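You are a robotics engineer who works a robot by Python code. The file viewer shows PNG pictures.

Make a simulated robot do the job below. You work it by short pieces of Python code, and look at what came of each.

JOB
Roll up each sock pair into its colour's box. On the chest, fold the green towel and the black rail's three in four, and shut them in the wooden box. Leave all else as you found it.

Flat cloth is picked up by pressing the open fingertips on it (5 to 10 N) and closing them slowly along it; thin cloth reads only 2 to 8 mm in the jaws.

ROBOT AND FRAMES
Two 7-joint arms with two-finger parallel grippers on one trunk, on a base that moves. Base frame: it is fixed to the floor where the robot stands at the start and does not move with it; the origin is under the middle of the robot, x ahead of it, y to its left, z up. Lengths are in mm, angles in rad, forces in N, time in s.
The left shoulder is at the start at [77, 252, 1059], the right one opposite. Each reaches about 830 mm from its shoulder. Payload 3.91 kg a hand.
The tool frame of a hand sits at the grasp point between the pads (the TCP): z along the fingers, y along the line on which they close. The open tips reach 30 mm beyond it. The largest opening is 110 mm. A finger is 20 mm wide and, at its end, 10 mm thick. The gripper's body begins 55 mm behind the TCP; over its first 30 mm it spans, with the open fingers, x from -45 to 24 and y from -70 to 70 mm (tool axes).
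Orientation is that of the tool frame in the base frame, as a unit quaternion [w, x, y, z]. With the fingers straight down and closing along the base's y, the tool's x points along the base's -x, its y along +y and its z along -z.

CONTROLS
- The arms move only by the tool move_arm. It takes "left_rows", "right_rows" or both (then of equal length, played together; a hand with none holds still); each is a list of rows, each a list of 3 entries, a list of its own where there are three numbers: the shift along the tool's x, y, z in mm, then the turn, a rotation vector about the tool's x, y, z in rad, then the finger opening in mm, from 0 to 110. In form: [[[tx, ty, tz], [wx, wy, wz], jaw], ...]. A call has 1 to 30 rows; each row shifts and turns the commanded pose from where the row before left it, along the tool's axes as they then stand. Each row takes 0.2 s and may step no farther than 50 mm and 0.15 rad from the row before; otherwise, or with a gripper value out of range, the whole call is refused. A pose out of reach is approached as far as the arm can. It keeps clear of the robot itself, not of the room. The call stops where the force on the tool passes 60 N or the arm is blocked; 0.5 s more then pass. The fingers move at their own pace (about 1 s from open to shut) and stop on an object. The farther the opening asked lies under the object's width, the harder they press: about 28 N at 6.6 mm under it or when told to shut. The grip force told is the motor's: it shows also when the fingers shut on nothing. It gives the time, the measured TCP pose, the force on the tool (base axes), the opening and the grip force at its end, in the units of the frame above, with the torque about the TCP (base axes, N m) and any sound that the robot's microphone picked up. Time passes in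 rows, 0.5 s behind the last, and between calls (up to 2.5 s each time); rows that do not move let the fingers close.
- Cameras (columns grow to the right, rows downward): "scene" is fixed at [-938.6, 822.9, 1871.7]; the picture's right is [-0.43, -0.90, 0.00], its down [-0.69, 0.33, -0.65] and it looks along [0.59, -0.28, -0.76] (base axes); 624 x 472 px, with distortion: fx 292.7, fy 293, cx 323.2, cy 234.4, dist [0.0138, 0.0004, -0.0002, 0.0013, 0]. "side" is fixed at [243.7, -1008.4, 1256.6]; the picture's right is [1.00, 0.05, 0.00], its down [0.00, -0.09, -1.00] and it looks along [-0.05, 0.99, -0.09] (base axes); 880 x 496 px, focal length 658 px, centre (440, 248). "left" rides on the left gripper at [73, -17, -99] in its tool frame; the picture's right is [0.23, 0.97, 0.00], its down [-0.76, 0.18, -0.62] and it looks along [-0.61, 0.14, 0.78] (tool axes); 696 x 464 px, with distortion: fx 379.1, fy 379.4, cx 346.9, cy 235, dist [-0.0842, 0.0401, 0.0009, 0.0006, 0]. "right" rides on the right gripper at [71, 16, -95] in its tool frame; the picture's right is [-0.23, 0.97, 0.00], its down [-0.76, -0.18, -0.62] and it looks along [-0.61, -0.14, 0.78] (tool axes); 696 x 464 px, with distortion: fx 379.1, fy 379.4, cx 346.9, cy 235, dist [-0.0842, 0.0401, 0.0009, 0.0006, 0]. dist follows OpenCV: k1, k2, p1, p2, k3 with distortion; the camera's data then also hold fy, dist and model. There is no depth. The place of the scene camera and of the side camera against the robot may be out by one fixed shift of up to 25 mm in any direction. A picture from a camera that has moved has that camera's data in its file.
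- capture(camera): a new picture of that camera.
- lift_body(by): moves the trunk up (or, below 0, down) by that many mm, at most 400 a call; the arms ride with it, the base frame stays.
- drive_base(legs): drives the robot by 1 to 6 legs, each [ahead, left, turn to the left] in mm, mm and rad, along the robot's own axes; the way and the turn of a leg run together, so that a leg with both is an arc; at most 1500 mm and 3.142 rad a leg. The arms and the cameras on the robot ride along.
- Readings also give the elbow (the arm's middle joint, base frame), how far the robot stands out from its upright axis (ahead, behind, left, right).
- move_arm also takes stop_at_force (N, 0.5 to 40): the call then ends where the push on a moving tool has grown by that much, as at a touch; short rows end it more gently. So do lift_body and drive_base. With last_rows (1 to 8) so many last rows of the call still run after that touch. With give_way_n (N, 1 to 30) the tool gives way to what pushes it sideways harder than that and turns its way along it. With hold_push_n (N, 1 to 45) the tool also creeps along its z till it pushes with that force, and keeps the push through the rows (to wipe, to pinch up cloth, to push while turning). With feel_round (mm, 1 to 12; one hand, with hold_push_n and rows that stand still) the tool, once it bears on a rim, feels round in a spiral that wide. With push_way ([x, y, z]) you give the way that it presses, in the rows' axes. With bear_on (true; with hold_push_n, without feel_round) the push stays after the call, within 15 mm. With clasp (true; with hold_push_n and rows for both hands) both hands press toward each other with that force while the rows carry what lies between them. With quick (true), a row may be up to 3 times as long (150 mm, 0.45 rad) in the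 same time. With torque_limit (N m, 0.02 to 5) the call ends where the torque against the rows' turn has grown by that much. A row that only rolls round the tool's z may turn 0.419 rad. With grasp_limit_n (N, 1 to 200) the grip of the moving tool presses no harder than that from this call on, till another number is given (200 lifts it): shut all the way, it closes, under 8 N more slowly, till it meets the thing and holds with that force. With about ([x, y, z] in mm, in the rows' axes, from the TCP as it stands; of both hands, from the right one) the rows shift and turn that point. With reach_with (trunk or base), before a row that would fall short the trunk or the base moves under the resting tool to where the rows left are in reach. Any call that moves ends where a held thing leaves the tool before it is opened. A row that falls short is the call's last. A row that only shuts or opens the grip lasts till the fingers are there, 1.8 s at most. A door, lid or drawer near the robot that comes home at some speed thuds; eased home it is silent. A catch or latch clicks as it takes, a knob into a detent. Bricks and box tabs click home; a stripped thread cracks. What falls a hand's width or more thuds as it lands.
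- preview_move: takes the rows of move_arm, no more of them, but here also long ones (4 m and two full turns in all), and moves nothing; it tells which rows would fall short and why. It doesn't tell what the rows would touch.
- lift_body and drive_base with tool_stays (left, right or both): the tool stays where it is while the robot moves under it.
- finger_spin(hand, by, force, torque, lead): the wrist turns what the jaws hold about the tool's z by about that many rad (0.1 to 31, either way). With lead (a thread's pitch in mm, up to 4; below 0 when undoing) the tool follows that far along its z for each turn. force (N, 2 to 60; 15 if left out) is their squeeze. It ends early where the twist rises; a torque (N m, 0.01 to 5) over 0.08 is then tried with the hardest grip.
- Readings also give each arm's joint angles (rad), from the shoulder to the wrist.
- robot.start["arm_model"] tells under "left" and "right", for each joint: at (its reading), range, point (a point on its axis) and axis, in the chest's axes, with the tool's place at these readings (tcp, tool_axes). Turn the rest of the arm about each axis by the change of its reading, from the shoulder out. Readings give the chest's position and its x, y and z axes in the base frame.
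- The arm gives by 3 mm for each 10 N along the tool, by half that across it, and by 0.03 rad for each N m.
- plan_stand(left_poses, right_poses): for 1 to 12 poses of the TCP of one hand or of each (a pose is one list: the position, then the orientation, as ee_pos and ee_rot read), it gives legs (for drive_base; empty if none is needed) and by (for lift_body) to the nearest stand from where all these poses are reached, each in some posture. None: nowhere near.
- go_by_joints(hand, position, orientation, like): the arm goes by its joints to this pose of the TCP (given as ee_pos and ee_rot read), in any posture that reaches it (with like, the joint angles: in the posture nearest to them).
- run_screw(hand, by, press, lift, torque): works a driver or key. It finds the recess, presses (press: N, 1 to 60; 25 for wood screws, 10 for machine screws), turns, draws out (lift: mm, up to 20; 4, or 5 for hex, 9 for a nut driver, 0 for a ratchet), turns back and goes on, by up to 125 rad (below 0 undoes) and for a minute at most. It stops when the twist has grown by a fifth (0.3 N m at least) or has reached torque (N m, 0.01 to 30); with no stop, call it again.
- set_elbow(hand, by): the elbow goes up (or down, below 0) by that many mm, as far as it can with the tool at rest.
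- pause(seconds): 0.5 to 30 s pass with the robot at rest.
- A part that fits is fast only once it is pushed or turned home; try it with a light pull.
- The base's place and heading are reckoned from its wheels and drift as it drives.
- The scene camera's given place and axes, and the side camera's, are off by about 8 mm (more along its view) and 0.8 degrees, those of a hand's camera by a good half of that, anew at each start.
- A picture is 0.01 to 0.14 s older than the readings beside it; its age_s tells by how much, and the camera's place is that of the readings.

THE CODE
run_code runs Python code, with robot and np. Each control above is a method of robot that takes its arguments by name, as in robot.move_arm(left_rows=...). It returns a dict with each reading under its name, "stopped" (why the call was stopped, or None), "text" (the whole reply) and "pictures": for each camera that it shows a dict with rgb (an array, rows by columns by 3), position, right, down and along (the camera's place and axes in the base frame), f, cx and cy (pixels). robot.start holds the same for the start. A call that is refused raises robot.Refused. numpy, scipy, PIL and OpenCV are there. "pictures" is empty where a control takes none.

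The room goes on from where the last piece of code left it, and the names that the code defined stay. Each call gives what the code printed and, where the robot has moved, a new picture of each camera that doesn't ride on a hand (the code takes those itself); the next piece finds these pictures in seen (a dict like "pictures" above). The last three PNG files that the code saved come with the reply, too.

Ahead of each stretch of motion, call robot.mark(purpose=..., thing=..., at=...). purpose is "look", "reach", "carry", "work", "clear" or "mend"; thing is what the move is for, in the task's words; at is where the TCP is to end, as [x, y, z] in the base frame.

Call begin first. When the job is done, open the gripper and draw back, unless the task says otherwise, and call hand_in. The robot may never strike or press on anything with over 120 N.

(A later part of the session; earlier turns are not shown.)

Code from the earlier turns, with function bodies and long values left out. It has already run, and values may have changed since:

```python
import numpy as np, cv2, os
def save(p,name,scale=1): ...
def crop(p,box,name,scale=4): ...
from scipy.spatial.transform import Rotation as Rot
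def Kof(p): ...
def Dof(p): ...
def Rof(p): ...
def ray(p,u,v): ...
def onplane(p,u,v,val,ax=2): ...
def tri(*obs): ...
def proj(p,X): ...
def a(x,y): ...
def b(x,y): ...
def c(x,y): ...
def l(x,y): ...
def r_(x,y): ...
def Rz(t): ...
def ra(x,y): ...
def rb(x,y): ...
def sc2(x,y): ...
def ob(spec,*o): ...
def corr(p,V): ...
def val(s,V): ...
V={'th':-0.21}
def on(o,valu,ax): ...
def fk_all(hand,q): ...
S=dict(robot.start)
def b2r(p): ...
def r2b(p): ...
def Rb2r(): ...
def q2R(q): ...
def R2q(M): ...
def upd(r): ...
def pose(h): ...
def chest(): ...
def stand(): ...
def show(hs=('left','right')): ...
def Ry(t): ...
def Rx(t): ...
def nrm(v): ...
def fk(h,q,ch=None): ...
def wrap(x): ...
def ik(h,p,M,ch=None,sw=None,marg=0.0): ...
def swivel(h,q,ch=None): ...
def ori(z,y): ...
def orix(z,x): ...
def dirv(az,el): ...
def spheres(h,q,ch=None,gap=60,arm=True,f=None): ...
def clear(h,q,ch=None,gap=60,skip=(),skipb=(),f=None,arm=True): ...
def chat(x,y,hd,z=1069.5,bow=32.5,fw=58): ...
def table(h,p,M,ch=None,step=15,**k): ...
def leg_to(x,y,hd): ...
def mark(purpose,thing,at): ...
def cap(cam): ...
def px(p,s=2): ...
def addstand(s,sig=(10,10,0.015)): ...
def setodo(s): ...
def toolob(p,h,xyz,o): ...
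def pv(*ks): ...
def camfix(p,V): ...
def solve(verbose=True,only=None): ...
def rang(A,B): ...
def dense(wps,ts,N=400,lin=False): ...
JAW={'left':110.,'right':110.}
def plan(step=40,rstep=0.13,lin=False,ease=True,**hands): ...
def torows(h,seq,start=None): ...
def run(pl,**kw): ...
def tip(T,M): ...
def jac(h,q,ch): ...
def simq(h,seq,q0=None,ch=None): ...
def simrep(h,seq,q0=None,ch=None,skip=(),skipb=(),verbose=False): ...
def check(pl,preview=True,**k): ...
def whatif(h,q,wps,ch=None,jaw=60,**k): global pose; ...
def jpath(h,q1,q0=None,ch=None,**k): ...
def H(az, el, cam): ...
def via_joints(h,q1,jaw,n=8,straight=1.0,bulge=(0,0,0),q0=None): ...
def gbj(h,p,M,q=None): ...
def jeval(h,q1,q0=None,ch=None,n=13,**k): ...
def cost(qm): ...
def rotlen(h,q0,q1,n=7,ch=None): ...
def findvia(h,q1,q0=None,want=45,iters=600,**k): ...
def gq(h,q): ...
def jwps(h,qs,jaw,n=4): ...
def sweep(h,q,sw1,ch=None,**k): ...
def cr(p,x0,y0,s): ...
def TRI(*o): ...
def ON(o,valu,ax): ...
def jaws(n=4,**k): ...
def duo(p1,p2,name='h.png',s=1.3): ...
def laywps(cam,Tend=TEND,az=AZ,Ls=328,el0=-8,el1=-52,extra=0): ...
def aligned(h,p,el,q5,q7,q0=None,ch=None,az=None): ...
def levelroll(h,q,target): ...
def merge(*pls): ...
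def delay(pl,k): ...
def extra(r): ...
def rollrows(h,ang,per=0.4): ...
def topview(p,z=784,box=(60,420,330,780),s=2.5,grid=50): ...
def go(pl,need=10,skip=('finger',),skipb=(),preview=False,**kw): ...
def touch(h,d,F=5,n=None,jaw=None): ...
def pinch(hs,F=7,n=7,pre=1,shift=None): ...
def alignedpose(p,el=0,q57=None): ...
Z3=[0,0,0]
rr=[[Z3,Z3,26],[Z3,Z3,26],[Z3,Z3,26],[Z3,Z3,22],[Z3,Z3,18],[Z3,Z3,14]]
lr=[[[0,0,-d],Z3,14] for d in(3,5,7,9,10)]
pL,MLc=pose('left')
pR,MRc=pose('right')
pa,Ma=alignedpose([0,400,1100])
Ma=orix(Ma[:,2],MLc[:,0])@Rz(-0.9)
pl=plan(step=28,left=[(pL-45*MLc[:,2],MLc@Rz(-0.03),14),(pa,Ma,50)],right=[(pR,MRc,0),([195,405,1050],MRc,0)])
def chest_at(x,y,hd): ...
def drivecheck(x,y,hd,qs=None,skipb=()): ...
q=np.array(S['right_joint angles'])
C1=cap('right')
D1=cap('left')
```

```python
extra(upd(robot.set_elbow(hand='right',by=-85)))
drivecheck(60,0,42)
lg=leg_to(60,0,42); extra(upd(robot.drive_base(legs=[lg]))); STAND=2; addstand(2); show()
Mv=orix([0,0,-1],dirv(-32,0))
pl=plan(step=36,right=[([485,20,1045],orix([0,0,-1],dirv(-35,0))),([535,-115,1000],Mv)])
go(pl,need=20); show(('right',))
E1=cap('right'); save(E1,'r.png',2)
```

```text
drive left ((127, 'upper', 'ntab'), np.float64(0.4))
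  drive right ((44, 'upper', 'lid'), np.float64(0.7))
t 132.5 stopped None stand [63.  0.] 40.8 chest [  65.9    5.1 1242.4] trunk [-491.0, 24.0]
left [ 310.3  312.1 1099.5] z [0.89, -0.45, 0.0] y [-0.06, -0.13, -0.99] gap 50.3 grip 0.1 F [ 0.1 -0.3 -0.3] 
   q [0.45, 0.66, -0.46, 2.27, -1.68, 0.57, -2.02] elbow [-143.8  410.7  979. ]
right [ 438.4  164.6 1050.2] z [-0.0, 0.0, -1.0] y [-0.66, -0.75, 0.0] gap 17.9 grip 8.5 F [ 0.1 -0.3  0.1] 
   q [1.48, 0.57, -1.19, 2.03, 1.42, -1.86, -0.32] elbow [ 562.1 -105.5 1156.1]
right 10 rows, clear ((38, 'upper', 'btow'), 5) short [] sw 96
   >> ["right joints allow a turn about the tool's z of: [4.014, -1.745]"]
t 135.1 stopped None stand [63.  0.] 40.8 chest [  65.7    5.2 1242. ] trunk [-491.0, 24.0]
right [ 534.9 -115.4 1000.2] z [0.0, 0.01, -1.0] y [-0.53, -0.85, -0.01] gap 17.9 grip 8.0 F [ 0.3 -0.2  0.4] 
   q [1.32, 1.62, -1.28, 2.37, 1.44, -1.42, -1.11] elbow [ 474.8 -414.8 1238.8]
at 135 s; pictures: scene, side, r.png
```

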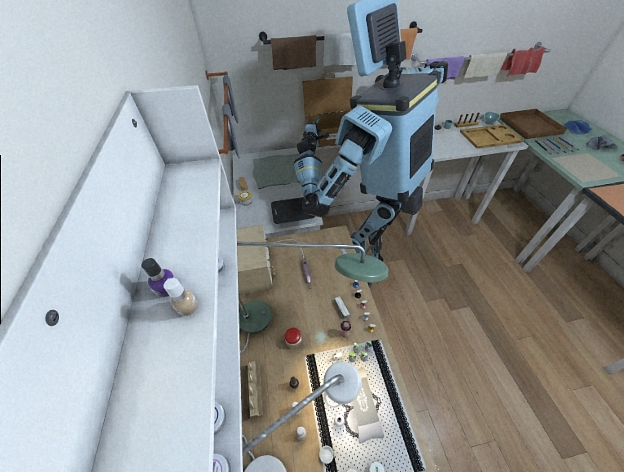

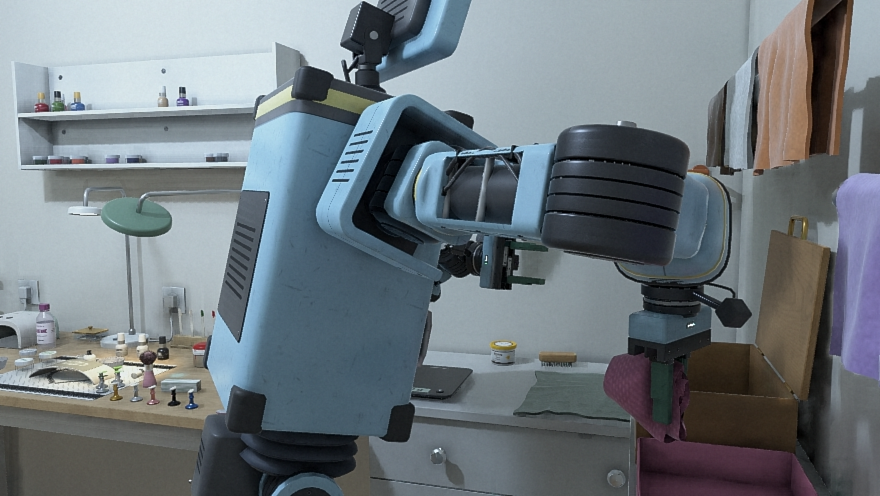

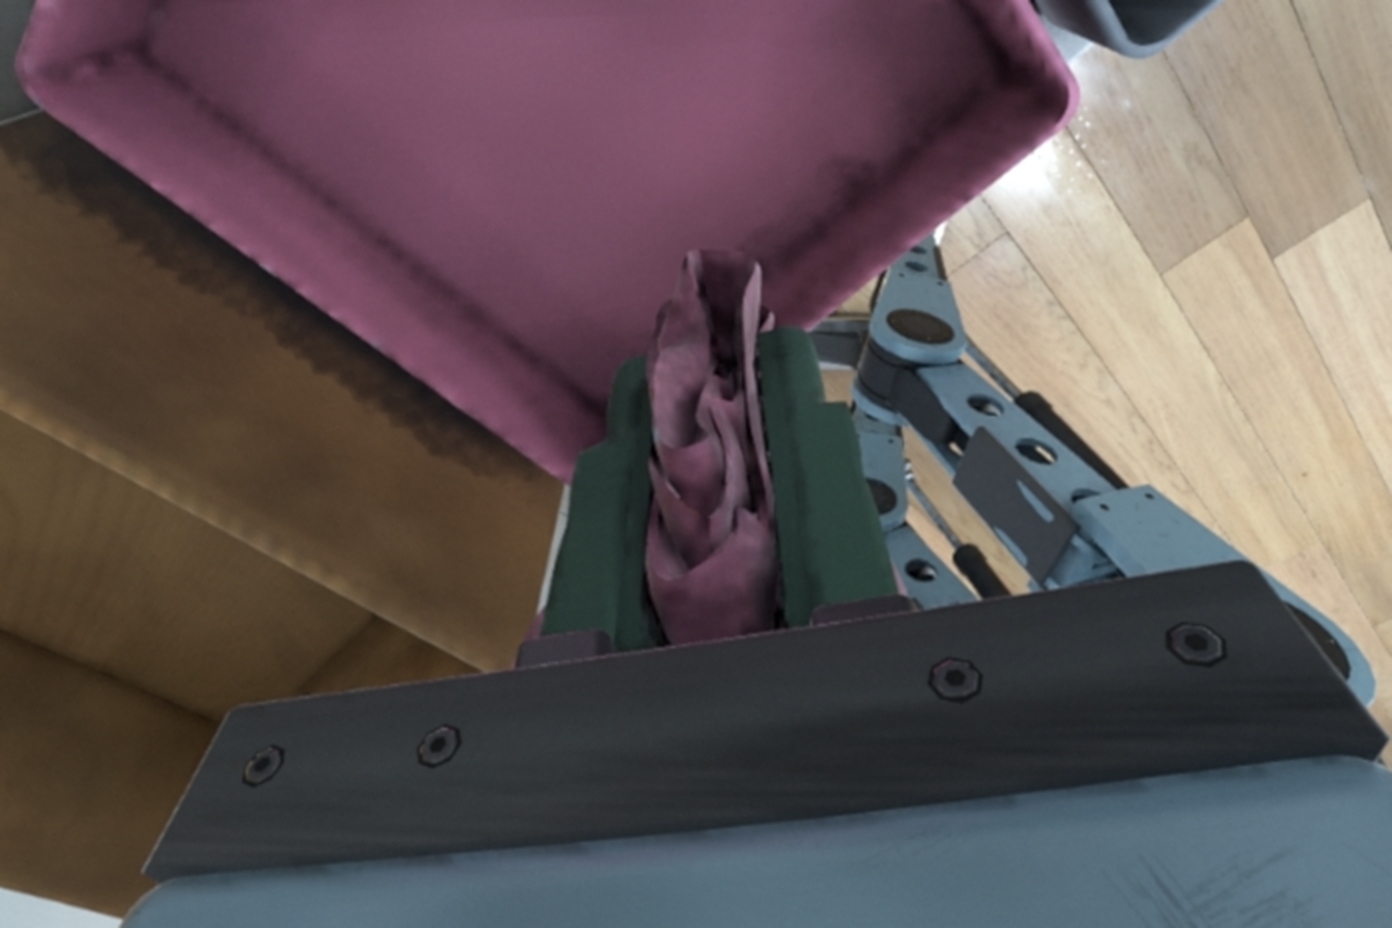

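```python
f=px(E1)
ob(('px0','py0','pz1'),f(1088,106)); ob(('px1','py1','pz1'),f(10,80)); ob(('px0','gy1','pz1'),f(1137,63))
solve(); setodo(2); pv('st','px','py','pz','sh','gy','right'); show(('right',))
print('floor corners',ON(f(1005,65),866,2),ON(f(148,48),866,2), 'tri rim-x',ON(f(1005,65),V['px0']+4,0),ON(f(148,48),V['py1']-4,1))
s2=cap('side'); crop(s2,(580,320,830,496),'b.png',4)
save(topview(E1,906,box=(440,720,-260,40),s=2.5),'a.png')
```

```text
tip left [-0.4  4.3]
tip left [-0.  -4.5]
cost 42.52170144026195
{'right_r0': 0.0099, 'right_t0': -2.4, 'right_r1': 0.0154, 'right_t1': -5.5, 'right_r2': -0.0023, 'right_t2': -12.8, 'shz': 864.0, 'px0': 491.9, 'py1': -13.3, 'pz1': 907.6, 'px1': 682.2, 'py0': -194.9, 'gy1': -207.8, 'gy0': -391.8, 'shx0': 480.3, 'shy1': 325.3, 'shy0': -393.0, 'st1_x': 11.8, 'st1_y': -10.0, 'st1_a': -0.0139, 'st2_x': 3.2, 'st2_y': 2.6, 'st2_a': -0.008}
t 135.1 stopped None stand [53.  9.] 41.2 chest [  55.3   14.5 1242. ] trunk [-491.0, 24.0]
right [ 525.3 -102.9 1000.2] z [0.0, 0.01, -1.0] y [-0.52, -0.85, -0.01] gap 17.9 grip 8.0 F [ 0.3 -0.2  0.4] 
   q [1.32, 1.62, -1.28, 2.37, 1.44, -1.42, -1.11] elbow [ 467.2 -402.8 1238.8]
floor corners [ 497.7 -190.3  866. ] [676.1 -19.9 866. ] tri rim-x [ 495.9 -190.9  861.3] [677.7 -17.3 861.6]
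at 135 s; pictures: b.png, a.png
```

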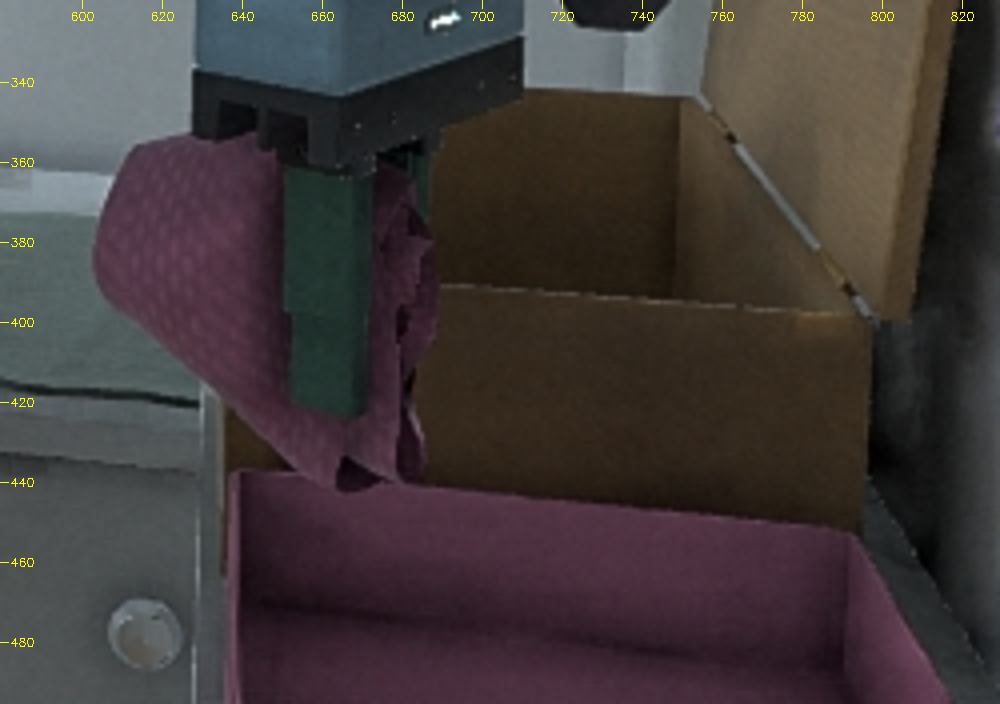

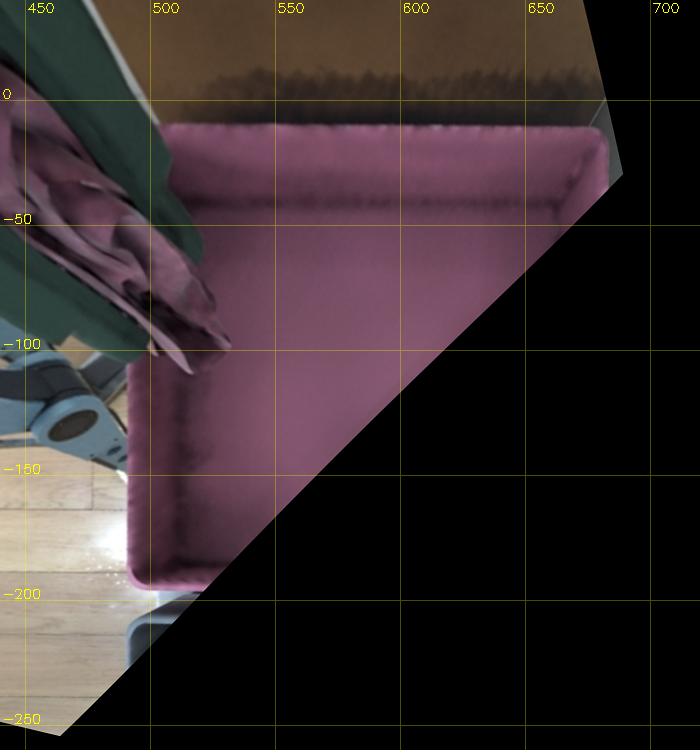

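```python
def placeroll(cx,cy,az,floor=865,tilt=22,below=24):
    d=dirv(az,0); xr=dirv(az-90,0); C=np.array([cx,cy,floor])+22*xr-26*d
    Mv=orix([0,0,-1],xr); zt=-(np.sin(np.radians(tilt))*d+np.cos(np.radians(tilt))*np.array([0,0,1.])); Mt=orix(zt,xr)
    p1=C+[0,0,below+30+55]; p2=C+[0,0,below+30+2]; p3=C-zt*(below+30-4)+4*d
    return [(p1,Mv),(p2,Mv),(p3,Mt)],Mt,p3
w,Mt,p3=placeroll(585,-104,58)
mark('carry','pink sock roll',p3)
go(plan(step=22,rstep=0.1,right=w),need=10,skipb=('sb',)); show(('right',))
s2=cap('side'); crop(s2,(580,320,830,496),'b.png',4)
```

```text
right 11 rows, clear ((23, 'cam', 'wallX'), 10) short [] sw 97
   >> ["right joints allow a turn about the tool's z of: [4.363, -1.571]"]
t 137.8 stopped None stand [53.  9.] 41.2 chest [  54.9   14.2 1242.5] trunk [-491.0, 24.0]
right [ 601.7 -118.5  911.2] z [-0.2, -0.32, -0.92] y [-0.49, -0.78, 0.38] gap 17.9 grip 8.4 F [ 0.3 -0.8  0.2] 
   q [1.27, 1.29, -1.4, 1.8, 1.44, -1.66, -1.34] elbow [ 522.  -326.2 1182.2]
at 138 s; pictures: scene, side, b.png
```

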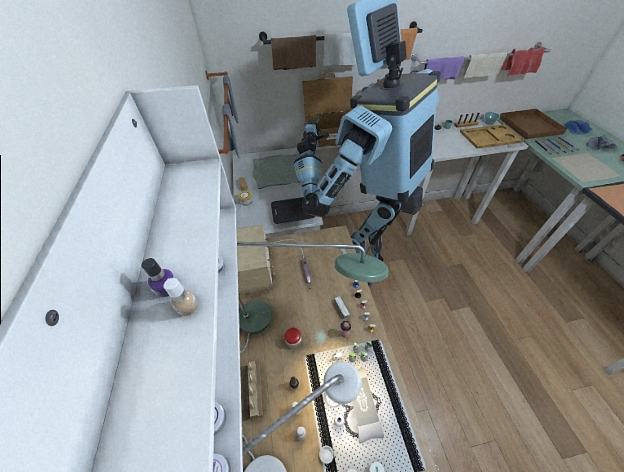

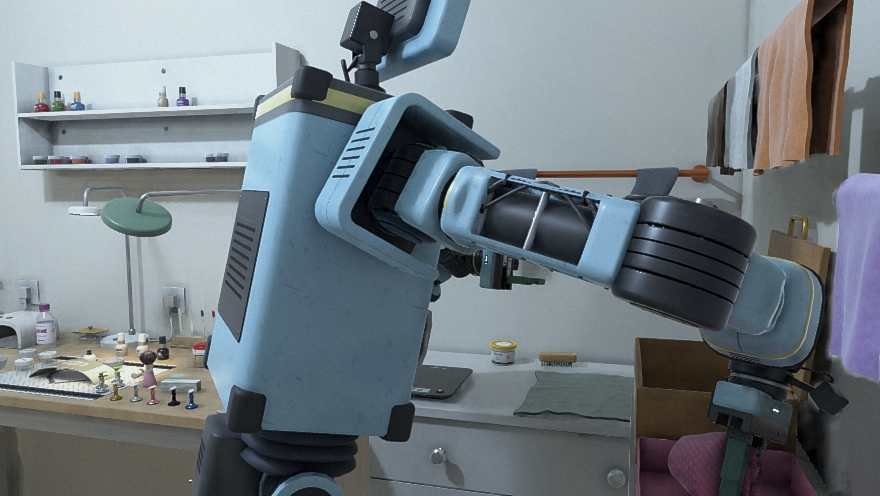

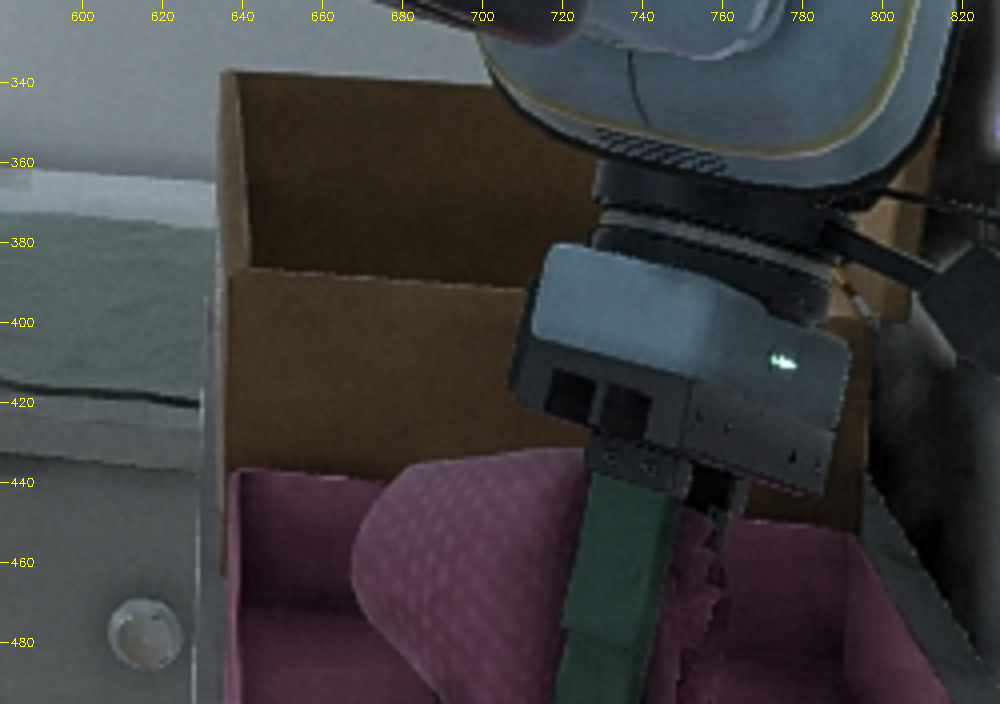

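```python
pR,MRc=pose('right')
mark('clear','pink sock roll',[560,-130,1000])
pl={'right':[(pR+[0,0,dz],MRc,j) for dz,j in((1,32),(3,48),(6,66),(9,84),(11,100))]}
run(pl,grasp_limit_n=200); show(('right',))
E2=cap('right'); save(E2,'r.png',1.5); s2=cap('side'); crop(s2,(580,320,830,496),'b.png',4)
```

```text
>> ["right joints allow a turn about the tool's z of: [4.189, -1.571]"]
t 139.9 stopped None stand [53.  9.] 41.2 chest [  54.9   14.1 1242.5] trunk [-491.0, 24.0]
right [ 601.1 -119.2  922.8] z [-0.2, -0.32, -0.93] y [-0.49, -0.78, 0.38] gap 99.8 grip 0.2 F [ 0.4 -0.2  0. ] 
   q [1.29, 1.3, -1.39, 1.82, 1.46, -1.68, -1.33] elbow [ 520.9 -329.6 1186. ]
at 141 s; pictures: scene, side, r.png, b.png
```

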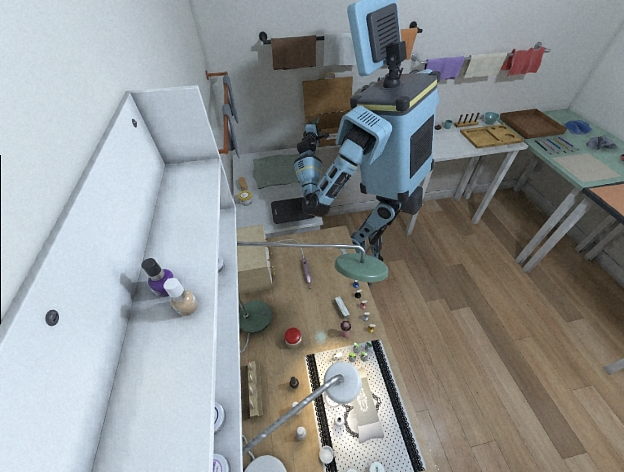

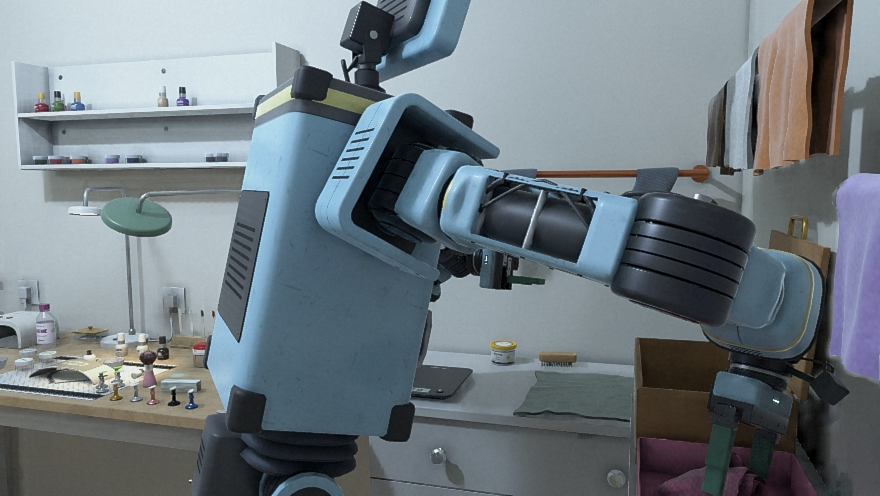

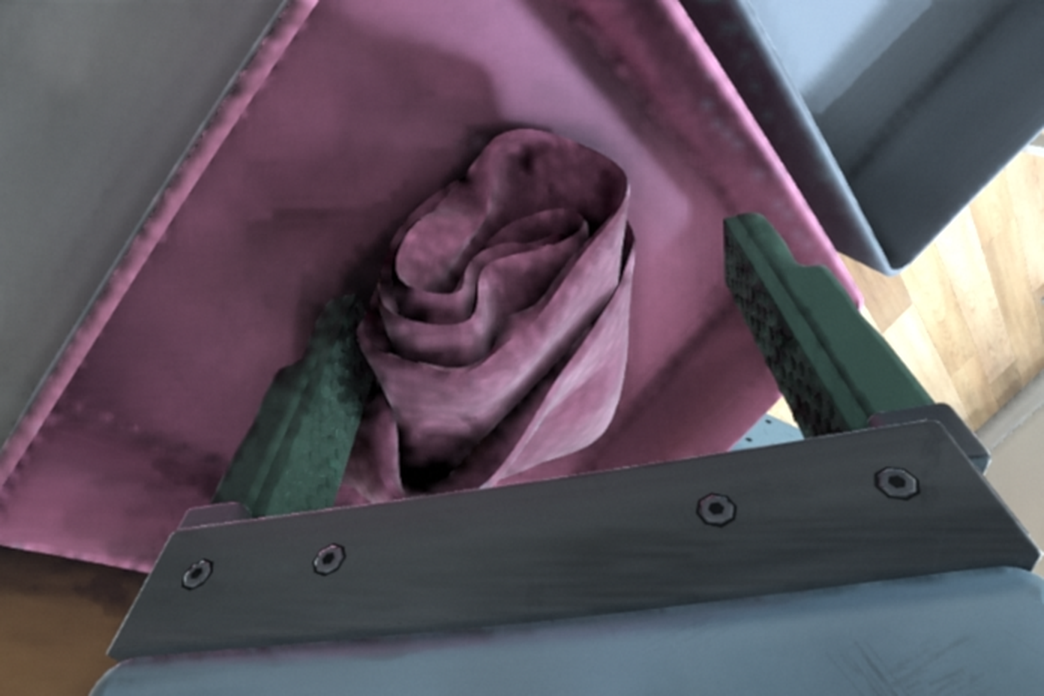

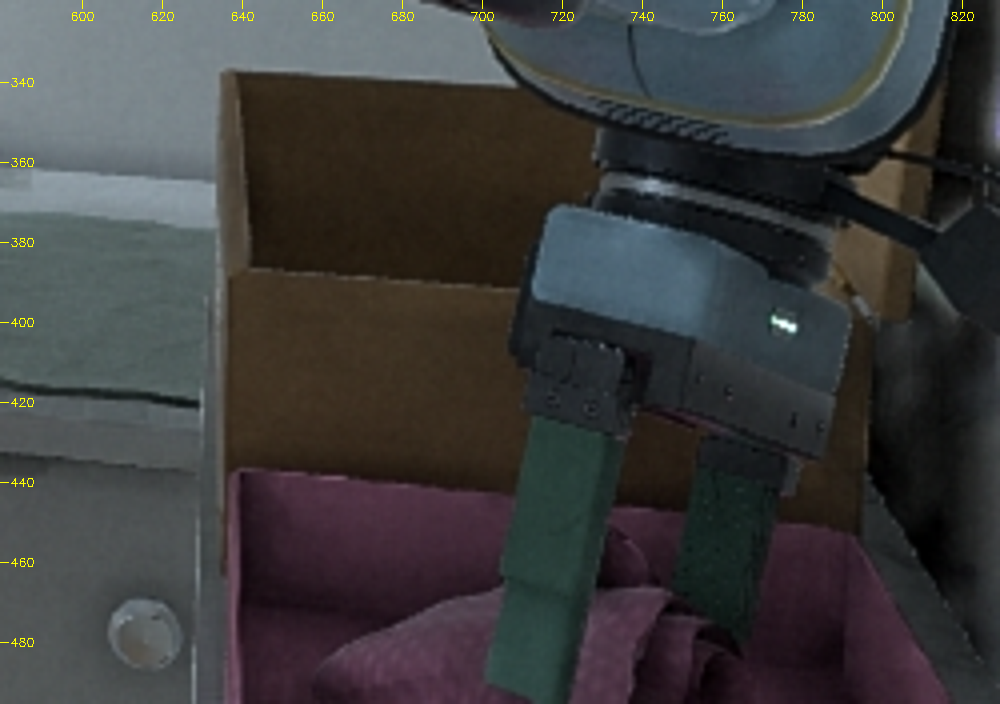

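```python
Mv=orix([0,0,-1],dirv(-32,0)); Mm=Rot.from_matrix(MRc).as_matrix()
pl=plan(step=25,rstep=0.1,right=[(pR+dirv(58,0)*8+[0,0,14],MRc,108),(pR+dirv(58,0)*4+[0,0,55],orix(-(0.2*dirv(58,0)+[0,0,1]),dirv(-32,0)),108),([555,-115,1000],Mv,108)])
go(pl,need=10,skipb=('sb',)); show(('right',))
E2=cap('right'); save(E2,'r.png',2); s2=cap('side'); crop(s2,(620,400,830,496),'b.png',5)
```

```text
right 6 rows, clear ((17, 'wrist', 'lid'), 0) short [] sw 96
   >> ["right joints allow a turn about the tool's z of: [4.189, -1.745]"]
t 142.1 stopped None stand [53.  9.] 41.2 chest [  54.9   14.1 1242.4] trunk [-491.0, 24.0]
right [ 554.1 -114.6  999.9] z [-0.0, -0.0, -1.0] y [-0.53, -0.85, 0.0] gap 107.6 grip 0.0 F [ 0.3 -0.3  0.1] 
   q [1.32, 1.63, -1.28, 2.27, 1.48, -1.42, -1.21] elbow [ 465.7 -405.2 1241.1]
at 142 s; pictures: scene, side, r.png, b.png
```

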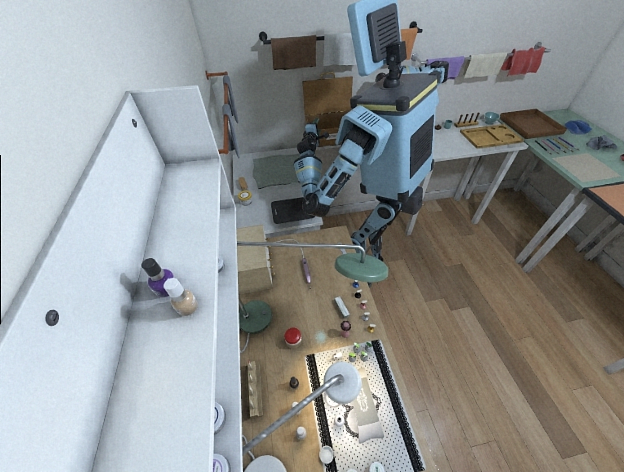

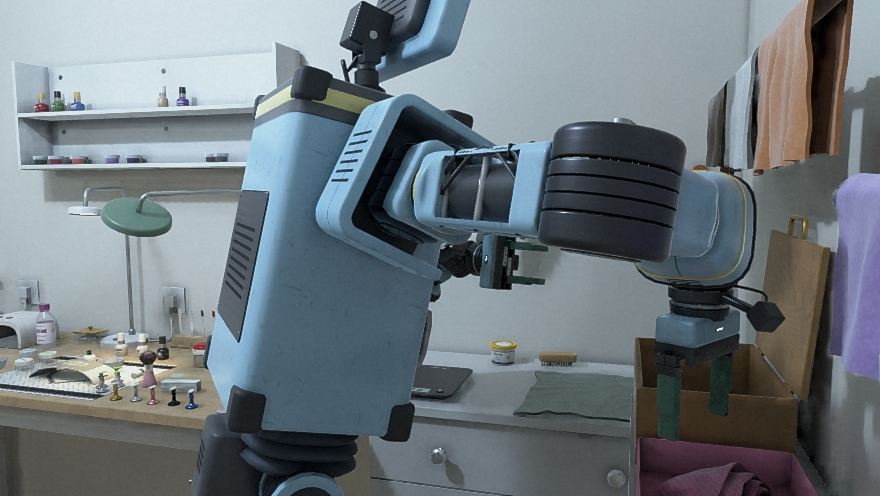

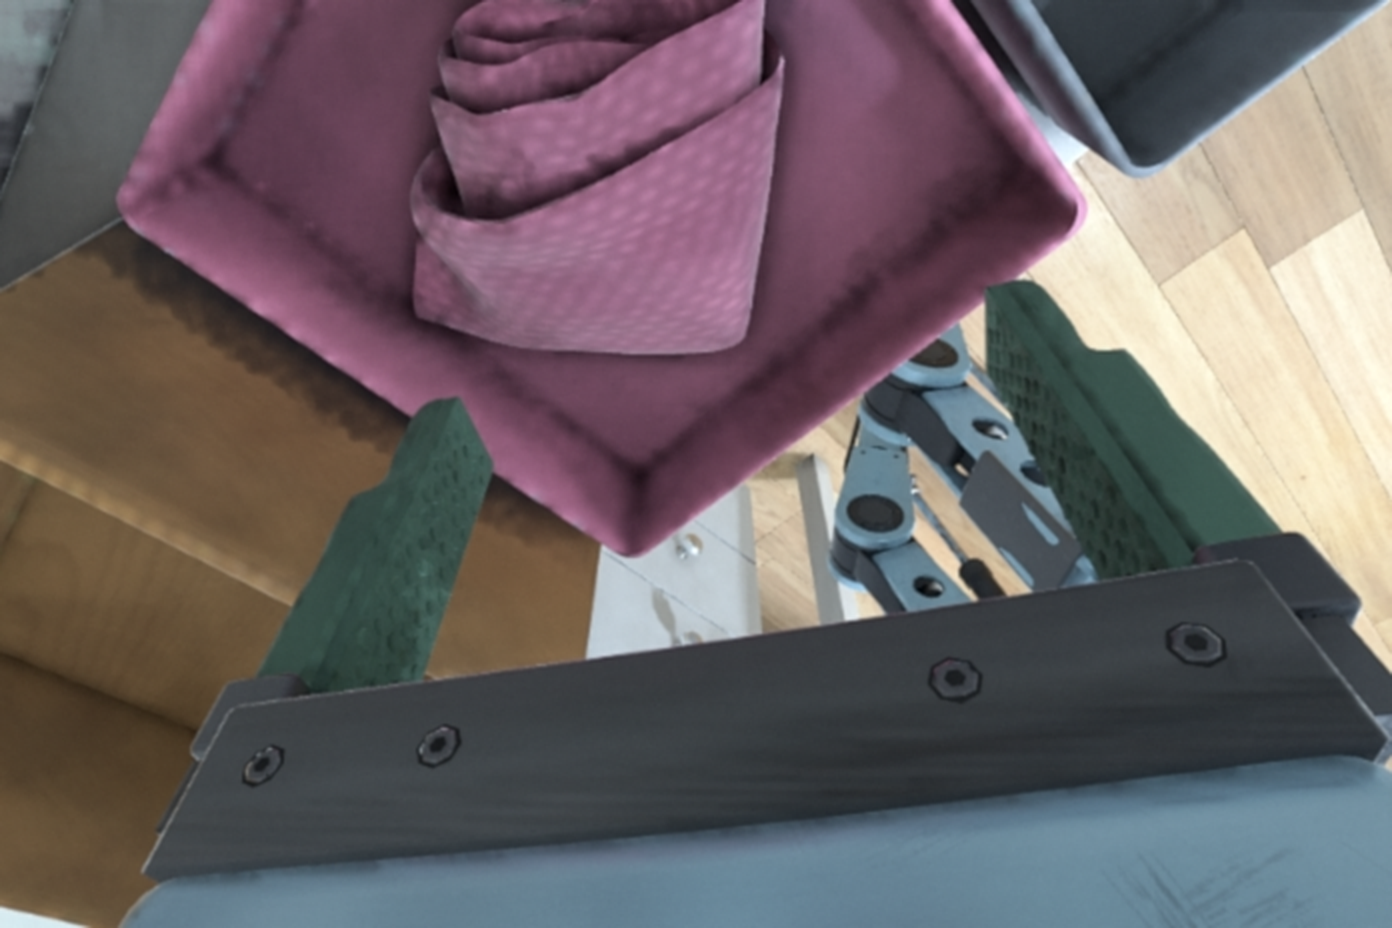

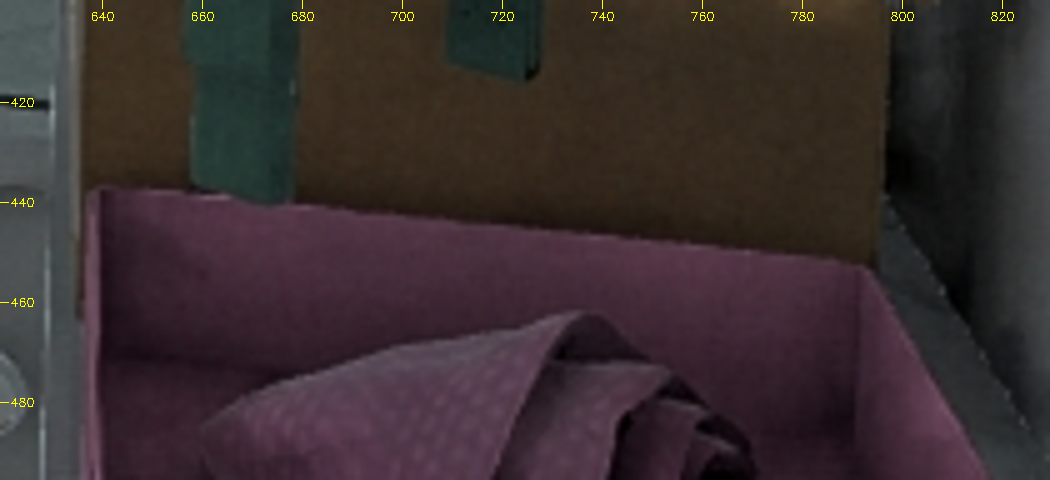

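```python
Mv2=orix([0,0,-1],dirv(-38,0))
plR=plan(step=40,right=[([490,10,1040],Mv2,80),([425,175,1050],Mv2,62)]); qr=simrep('right',plR['right']); print(fk('right',qr)['E'])
ST=(105,35,90); ch=chest_at(*ST); drivecheck(*ST,{'right':qr})
MR=H(78,45,1); ML=H(68,45,-1)
for s in(None,100,120):
    qq=qr if s is None else sweep('right',qr,s,ch)
    Mm=H(80,-20,1)
    qq=whatif('right',qq,[(tip([440,620,1070],MR),MR)],ch=ch)
    qq=whatif('right',qq,[(tip([455,702,1087],MR),MR),(tip([460,714,1122],MR),MR)],ch=ch,skipb=('socks','socks2'))
    M2=H(80,10,1);M3=H(100,-10,1)
    qq=whatif('right',qq,[(tip([415,625,1205],MR),H(76,35,1)),(tip([260,580,1440],M2),M2)],ch=ch,skipb=('socks','socks2'))
    qq=whatif('right',qq,[(tip([262,680,1150],M3),M3)],ch=ch,skipb=('socks','socks2'))
    qq=whatif('right',qq,[(tip([165,412,801],H(68,-52,1)),H(68,-52,1))],ch=ch,skipb=('socks','socks2'),skip=('finger',)); print()
ql=np.array(S['left_joint angles'])
for rl in(-3.3,-3.9):
    qq=simq('left',[(pose('left')[0],pose('left')[1]@Rz(t),60) for t in np.linspace(-0.1,rl,35)])[-1][0]; print(np.round(qq,2).tolist())
    whatif('left',qq,[(tip([105,622,1068],ML),ML)],ch=ch)
whatif('left',ql,[(tip([105,622,1068],H(68,45,1)),H(68,45,1))],ch=ch)
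```

```text
right rows 10 short [] maxjump 0.14 jmargin 0.17 minclear ((31, 'finger', 'wbR'), 2) q_end [1.55, 0.59, -1.28, 2.04, 1.45, -1.8, -0.35] sw 76
[ 557.3  -96.  1175. ]
  drive left ((127, 'upper', 'ntab'), np.float64(0.0))
  drive right ((29, 'upper', 'btow'), np.float64(0.3))
right rows 20 short [] maxjump 0.19 jmargin 0.14 minclear ((-3, 'fore', 'wbF'), 17) q_end [1.13, 0.78, -1.58, 1.43, -1.38, -1.58, 0.77] sw 95
right rows 5 short [] maxjump 0.13 jmargin 0.45 minclear ((5, 'fore', 'wbL'), 0) q_end [1.29, 0.66, -1.54, 1.11, -1.33, -1.38, 0.92] sw 93
right rows 12 short [] maxjump 0.25 jmargin 0.27 minclear ((1, 'upper', 'btow'), 8) q_end [1.88, 0.54, -1.12, 2.1, 0.08, -1.72, -0.43] sw 77
right rows 9 short [] maxjump 0.11 jmargin 0.32 minclear ((24, 'upper', 'btow'), 2) q_end [1.44, 0.75, -1.27, 1.93, 0.07, -0.99, -0.28] sw 77
right rows 12 short [] maxjump 0.13 jmargin 0.17 minclear ((-12, 'upper', 'wbF'), 9) q_end [0.84, 0.29, -1.47, 1.89, -0.0, -1.84, 0.21] sw 50

  sweep 76 -> 100 ((24, 'upper', 'btow'), 93) [1.97, 0.61, -1.77, 2.04, 1.66, -1.42, -0.35] dz 109
right rows 20 short [] maxjump 0.19 jmargin 0.14 minclear ((-42, 'upper', 'btow'), 7) q_end [1.46, 0.71, -2.12, 1.43, -1.08, -1.84, 0.86] sw 118
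right rows 5 short [] maxjump 0.13 jmargin 0.21 minclear ((45, 'fore', 'wbL'), 0) q_end [1.54, 0.61, -2.06, 1.11, -0.99, -1.59, 1.01] sw 117
right rows 12 short [] maxjump 0.25 jmargin 0.27 minclear ((-50, 'upper', 'btow'), 5) q_end [2.27, 0.62, -1.56, 2.1, 0.3, -1.65, -0.07] sw 100
right rows 9 short [] maxjump 0.1 jmargin 0.39 minclear ((-17, 'upper', 'btow'), 6) q_end [1.84, 0.77, -1.78, 1.93, 0.06, -0.97, 0.1] sw 98
right rows 12 short [] maxjump 0.13 jmargin 0.23 minclear ((-8, 'upper', 'btow'), 0) q_end [1.19, 0.26, -1.84, 1.89, 0.32, -1.78, 0.58] sw 75

  sweep 76 -> 120 ((24, 'upper', 'btow'), 95) [2.29, 0.5, -2.14, 2.04, 1.84, -1.12, -0.41] dz 192
right rows 20 short [] maxjump 0.2 jmargin 0.0 minclear ((-16, 'upper', 'btow'), 10) q_end [1.64, 0.58, -2.47, 1.43, -0.81, -2.0, 0.99] sw 135
right rows 5 short [] maxjump 0.13 jmargin 0.05 minclear ((68, 'fore', 'wbL'), 0) q_end [1.69, 0.51, -2.4, 1.11, -0.72, -1.71, 1.12] sw 134
right rows 12 short [] maxjump 0.25 jmargin 0.12 minclear ((-22, 'upper', 'btow'), 5) q_end [2.59, 0.58, -1.91, 2.1, 0.45, -1.55, 0.19] sw 118
right rows 9 short [] maxjump 0.09 jmargin 0.39 minclear ((2, 'upper', 'btow'), 7) q_end [2.12, 0.68, -2.14, 1.93, 0.04, -0.96, 0.39] sw 114
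right rows 12 short [] maxjump 0.11 jmargin 0.33 minclear ((8, 'upper', 'btow'), 0) q_end [1.41, 0.17, -2.08, 1.89, 0.52, -1.68, 0.81] sw 92

[0.35, 0.41, -0.26, 2.27, -1.75, 0.85, 1.22]
left rows 11 short [] maxjump 0.37 jmargin 0.01 minclear ((54, 'wrist', 'scale'), 10) q_end [0.53, -0.4, -0.04, 1.18, -0.55, 0.85, -1.3] sw -26
[0.33, 0.35, -0.22, 2.27, -1.76, 0.91, 1.81]
left rows 14 short [] maxjump 0.27 jmargin 0.25 minclear ((54, 'wrist', 'scale'), 13) q_end [0.77, 0.08, -0.9, 1.18, -2.34, -0.92, 1.09] sw 33
left rows 10 short [5, 6] maxjump 0.88 jmargin 0.0 minclear ((54, 'wrist', 'scale'), 9) q_end [0.82, 0.12, -0.99, 1.18, -2.22, -0.97, -2.1] sw 40
at 142 s; pictures: none, as the robot has not moved
```

```python
def rf(ahead,left,z):
    sx,sy,st=stand(); return np.array([sx,sy,0])+Rz(st)@[ahead,left,0]+[0,0,z]
hd=np.degrees(stand()[2]); ST=(70,62,90); ch=chest_at(*ST)
Mc=H(hd+5,12,1); pc=rf(350,-235,1095)+190*Mc[:,2]; print(pc)
plR=plan(step=40,rstep=0.14,right=[([530,-60,1035],H(55,-60,1),80),(pc,Mc,62)]); qr=simrep('right',plR['right']); print(fk('right',qr)['E'])
qr=sweep('right',qr,0); 
ql=sweep('left',np.array(S['left_joint angles']),80); 
ql=simq('left',[(pose('left')[0],pose('left')[1]@Rz(t),60) for t in np.linspace(-0.1,-3.1,35)],q0=ql)[-1][0]; print(np.round(ql,2).tolist())
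drivecheck(*ST,{'right':qr,'left':ql})
MR=H(72,45,1); ML=H(68,45,-1)
qq=whatif('right',qr,[(tip([435,622,1070],MR),MR)],ch=ch)
qq=whatif('right',qq,[(tip([455,702,1087],MR),MR),(tip([460,714,1122],MR),MR)],ch=ch,skipb=('socks','socks2'))
M2=H(85,20,1);M3=H(100,-10,1)
qq=whatif('right',qq,[(tip([430,625,1205],MR),H(78,38,1)),(tip([360,520,1500],M2),M2)],ch=ch,skipb=('socks','socks2'))
qq=whatif('right',qq,[(tip([262,680,1150],M3),M3)],ch=ch,skipb=('socks','socks2'))
qq=sweep('right',qq,105,ch,skipb=('socks','socks2'))
qq=whatif('right',qq,[(tip([165,412,801],H(68,-52,1)),H(68,-52,1))],ch=ch,skipb=('socks','socks2'),skip=('finger',)); print()
qq=whatif('left',ql,[(tip([100,622,1068],ML),ML)],ch=ch)
qq=whatif('left',qq,[(tip([125,702,1087],ML),ML),(tip([131,714,1122],ML),ML)],ch=ch,skipb=('socks','socks2'))
qq=whatif('left',qq,[(tip([110,620,1215],ML),H(68,40,-1)),(tip([60,520,1500],H(68,20,-1)),H(68,20,-1))],ch=ch,skipb=('socks','socks2'))
qq=whatif('left',qq,laywps(-1),ch=ch,skipb=('socks','socks2'),skip=('finger',))
```

```text
[ 599.2  197.6 1134.5]
right rows 14 short [3, 4, 5, 6, 7, 8, 9] maxjump 0.31 jmargin 0.01 minclear ((32, 'finger', 'wbR'), 6) q_end [1.27, 0.97, -1.44, 2.16, -0.69, -1.14, 0.2] sw 85
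[ 546.  -233.  1135.1]
  sweep 85 -> 0 ((27, 'upper', 'sb'), 42) [0.37, -0.01, -0.05, 2.16, 0.08, -0.52, -1.63] dz -222
  sweep 44 -> 80 ((127, 'upper', 'ntab'), 44) [1.07, 1.03, -1.24, 2.27, -1.57, -0.01, -1.89] dz 135
[1.05, 1.02, -1.22, 2.27, -0.02, -0.0, -0.35]
  drive left ((45, 'upper', 'lamp'), np.float64(1.0))
  drive right ((44, 'fore', 'wbF'), np.float64(0.0))
right rows 7 short [] maxjump 0.2 jmargin 0.37 minclear ((70, 'finger', 'socks2'), 4) q_end [0.4, -0.02, 0.23, 1.5, 0.03, 0.69, -1.71] sw -5
right rows 4 short [] maxjump 0.16 jmargin 0.4 minclear ((73, 'fore', 'wbF'), 3) q_end [0.7, 0.05, 0.23, 1.22, 0.03, 0.66, -1.7] sw -4
right rows 13 short [] maxjump 0.23 jmargin 0.02 minclear ((67, 'fore', 'wbL'), 2) q_end [1.37, 0.04, 0.06, 2.38, -0.01, -1.61, -1.62] sw -3
right rows 11 short [] maxjump 0.1 jmargin 0.11 minclear ((66, 'finger', 'orail'), 8) q_end [0.7, -0.03, -0.04, 2.05, 0.13, -1.13, -1.66] sw -1
  sweep -1 -> 105 ((-18, 'upper', 'wbF'), 37) [2.01, 0.87, -1.99, 2.05, 0.02, -0.96, 0.23] dz 321
right rows 12 short [] maxjump 0.13 jmargin 0.23 minclear ((-4, 'upper', 'btow'), 0) q_end [1.28, 0.32, -2.0, 2.03, 0.36, -1.78, 0.74] sw 83

left rows 10 short [] maxjump 0.19 jmargin 0.0 minclear ((54, 'wrist', 'scale'), 9) q_end [0.46, -0.4, -0.16, 1.23, -0.45, 0.81, -1.42] sw -24
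left rows 5 short [] maxjump 0.17 jmargin 0.0 minclear ((55, 'wrist', 'scale'), 0) q_end [0.85, -0.4, -0.17, 0.82, -0.21, 0.83, -1.58] sw -14
left rows 13 short [] maxjump 0.26 jmargin 0.0 minclear ((106, 'finger', 'wallY'), 0) q_end [1.3, -0.4, -0.36, 2.19, -0.17, -1.4, -1.45] sw 9
left rows 25 short [] maxjump 0.13 jmargin 0.0 minclear ((66, 'body', 'chest'), 24) q_end [0.39, 0.01, -1.1, 1.8, -0.29, -1.37, -0.83] sw 11
at 142 s; pictures: none, as the robot has not moved
```

```python
Mc=H(hd+3,10,1); pc=rf(365,-225,1100)+190*Mc[:,2]; print(pc)
plR=plan(step=40,rstep=0.14,right=[([560,-20,1025],H(50,-78,1),80),([580,120,1060],H(46,-45,1),62),(pc,Mc,62)]); qr=simrep('right',plR['right']); print(fk('right',qr)['E'])
qr=sweep('right',qr,0)
drivecheck(*ST,{'right':qr,'left':ql})
Mv_=H(62,5,-1)
for via in([30,560,1120],[40,600,1130]):
    qq=whatif('left',ql,[(tip(via,Mv_),Mv_),(tip([100,622,1068],ML),ML)],ch=ch)
qq=whatif('left',qq,[(tip([125,702,1087],ML),ML),(tip([131,714,1122],ML),ML)],ch=ch,skipb=('socks','socks2'))
qq=whatif('left',qq,[(tip([110,620,1215],ML),H(68,40,-1)),(tip([60,520,1500],H(68,20,-1)),H(68,20,-1))],ch=ch,skipb=('socks','socks2'))
qq=whatif('left',qq,laywps(-1),ch=ch,skipb=('socks','socks2'),skip=('finger',))
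```

```text
[ 609.4  211.3 1133. ]
right rows 15 short [] maxjump 0.19 jmargin 0.2 minclear ((26, 'finger', 'wbR'), 3) q_end [1.11, 0.89, -1.21, 2.11, -0.63, -1.08, 0.04] sw 76
[ 534.5 -222.  1100. ]
  sweep 76 -> 0 ((25, 'upper', 'sb'), 38) [0.42, -0.01, -0.07, 2.11, -0.04, -0.56, -1.54] dz -183
  drive left ((45, 'upper', 'lamp'), np.float64(1.0))
  drive right ((43, 'fore', 'wbF'), np.float64(0.0))
left rows 12 short [] maxjump 0.56 jmargin 0.2 minclear ((51, 'upper', 'lamp'), 0) q_end [0.8, 0.09, -1.06, 1.23, -2.16, -1.0, 0.93] sw 39
left rows 12 short [] maxjump 0.57 jmargin 0.25 minclear ((50, 'upper', 'lamp'), 0) q_end [0.8, 0.1, -1.07, 1.23, -2.15, -1.0, 0.92] sw 40
left rows 5 short [] maxjump 0.17 jmargin 0.3 minclear ((55, 'wrist', 'scale'), 0) q_end [1.07, -0.1, -1.05, 0.82, -2.14, -0.99, 1.1] sw 44
left rows 13 short [] maxjump 0.49 jmargin 0.26 minclear ((96, 'upper', 'ntab'), 4) q_end [1.48, -0.06, -0.55, 2.19, -0.05, -1.45, -1.04] sw 35
left rows 25 short [] maxjump 0.13 jmargin 0.02 minclear ((66, 'body', 'chest'), 24) q_end [0.44, 0.04, -1.16, 1.8, -0.26, -1.38, -0.77] sw 15
at 142 s; pictures: none, as the robot has not moved
```

```python
ql0=np.array(S['left_joint angles'])
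for rl in(-3.14,-3.6,-4.0):
    ql=simq('left',[(pose('left')[0],pose('left')[1]@Rz(t),60) for t in np.linspace(-0.1,rl,35)])[-1][0]; print(rl,np.round(ql,2).tolist())
    for via in(None,([50,560,1110],60,0),([60,580,1110],66,5)):
        w=[] if via is None else [(tip(via[0],H(via[1],via[2],-1)),H(via[1],via[2],-1))]
        qq=whatif('left',ql,w+[(tip([100,622,1068],ML),ML)],ch=ch)
qq=sweep('left',qq,92,ch)
qq=whatif('left',qq,[(tip([125,702,1087],ML),ML),(tip([131,714,1122],ML),ML)],ch=ch,skipb=('socks','socks2'))
qq=whatif('left',qq,[(tip([110,620,1215],ML),H(68,40,-1)),(tip([60,520,1500],H(68,20,-1)),H(68,20,-1))],ch=ch,skipb=('socks','socks2'))
qq=whatif('left',qq,laywps(-1),ch=ch,skipb=('socks','socks2'),skip=('finger',))
drivecheck(*ST,{'right':qr,'left':ql})
```

```text
-3.14 [0.35, 0.42, -0.27, 2.27, -1.74, 0.83, 1.07]
left rows 10 short [] maxjump 0.38 jmargin 0.0 minclear ((54, 'wrist', 'scale'), 9) q_end [0.46, -0.4, -0.16, 1.23, -0.45, 0.81, -1.42] sw -24
left rows 13 short [] maxjump 0.29 jmargin 0.02 minclear ((54, 'wrist', 'scale'), 12) q_end [0.62, -0.06, -0.7, 1.23, -2.65, -0.82, 1.17] sw 15
left rows 13 short [] maxjump 0.28 jmargin 0.02 minclear ((54, 'wrist', 'scale'), 12) q_end [0.61, -0.07, -0.68, 1.23, -2.69, -0.82, 1.19] sw 13
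-3.6 [0.34, 0.38, -0.24, 2.27, -1.75, 0.88, 1.52]
left rows 12 short [] maxjump 0.41 jmargin 0.25 minclear ((54, 'wrist', 'scale'), 11) q_end [0.76, 0.07, -0.98, 1.23, -2.25, -0.95, 0.96] sw 34
left rows 14 short [] maxjump 0.35 jmargin 0.01 minclear ((54, 'wrist', 'scale'), 13) q_end [0.59, -0.1, -0.63, 1.23, -2.77, -0.8, 1.23] sw 10
left rows 14 short [7] maxjump 0.3 jmargin 0.01 minclear ((54, 'wrist', 'scale'), 13) q_end [0.6, -0.07, -0.67, 1.23, -2.7, -0.81, 1.2] sw 13
-4.0 [0.33, 0.34, -0.22, 2.27, -1.76, 0.92, 1.91]
left rows 14 short [] maxjump 0.19 jmargin 0.25 minclear ((54, 'wrist', 'scale'), 13) q_end [0.66, -0.01, -0.79, 1.23, -2.51, -0.86, 1.09] sw 21
left rows 17 short [] maxjump 0.37 jmargin 0.01 minclear ((54, 'wrist', 'scale'), 16) q_end [0.61, -0.06, -0.69, 1.23, -2.67, -0.82, 1.18] sw 14
left rows 17 short [] maxjump 0.37 jmargin 0.0 minclear ((54, 'wrist', 'scale'), 16) q_end [0.61, -0.07, -0.68, 1.23, -2.68, -0.82, 1.18] sw 13
  sweep 13 -> 92 ((54, 'wrist', 'scale'), 13) [1.3, 0.14, -1.9, 1.23, -1.37, -1.53, 0.82] dz 131
left rows 5 short [] maxjump 0.17 jmargin 0.33 minclear ((55, 'wrist', 'scale'), 0) q_end [1.4, -0.06, -1.84, 0.82, -1.31, -1.34, 1.04] sw 94
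left rows 13 short [] maxjump 0.26 jmargin 0.26 minclear ((106, 'finger', 'wallY'), 0) q_end [2.11, 0.48, -1.22, 2.19, 0.21, -1.37, -0.16] sw 90
left rows 25 short [] maxjump 0.13 jmargin 0.19 minclear ((66, 'body', 'chest'), 24) q_end [1.19, 0.07, -1.9, 1.8, 0.22, -1.4, 0.05] sw 73
  drive left ((75, 'upper', 'ntab'), np.float64(0.0))
  drive right ((43, 'fore', 'wbF'), np.float64(0.0))
at 142 s; pictures: none, as the robot has not moved
```

```python
n=len(plR['right'])
mark('reach','grey socks',tip([460,714,1122],MR))
rr=torows('right',plR['right']); lr=[[Z3,[0,0,-3.8/n],60.]]*n
extra(upd(robot.move_arm(left_rows=lr,right_rows=rr))); JAW.update(left=60.,right=62.); show()
q=np.array(S['right_joint angles']); qq=sweep('right',q,4); dz=fk('right',qq)['E'][2]-fk('right',q)['E'][2]
extra(upd(robot.set_elbow(hand='right',by=float(dz)))); print(swivel('right',S['right_joint angles'])); show(('right',))
drivecheck(*ST)
```

```text
>> ["left joints allow a turn about the tool's z of: [4.712, -1.396]", "right joints allow a turn about the tool's z of: [4.712, -3.84]"]
t 145.7 stopped None stand [53.  9.] 41.2 chest [  55.    14.2 1242.3] trunk [-491.0, 24.0]
left [ 297.9  322.7 1099.9] z [0.9, -0.44, 0.0] y [0.32, 0.65, 0.69] gap 59.7 grip 0.0 F [ 0.1 -0.3 -0.4] 
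   q [0.34, 0.37, -0.23, 2.27, -1.76, 0.89, 1.72] elbow [-123.   343.8  930.1]
right [ 611.3  211.1 1133.4] z [0.7, 0.69, 0.18] y [0.13, 0.13, -0.98] gap 62.8 grip 0.0 F [0.4 0.3 0.8] 
   q [1.12, 0.9, -1.22, 2.11, -0.64, -1.08, 0.06] elbow [ 535.5 -222.3 1102.1]
  sweep 76 -> 4 ((24, 'upper', 'sb'), 40) [0.42, 0.05, -0.11, 2.11, -0.1, -0.56, -1.43] dz -184
13.717458484404048
t 147.9 stopped None stand [53.  9.] 41.2 chest [  55.2   14.5 1242.1] trunk [-491.0, 24.0]
right [ 610.8  211.3 1132.9] z [0.71, 0.69, 0.18] y [0.13, 0.12, -0.98] gap 62.8 grip 0.1 F [0.7 0.5 1. ] 
   q [0.45, 0.18, -0.2, 2.11, -0.26, -0.59, -1.15] elbow [ 347.9 -137.1  924. ]
  drive left ((77, 'upper', 'ntab'), np.float64(0.0))
  drive right ((26, 'fore', 'wbF'), np.float64(0.15))
at 148 s; pictures: scene, side
```

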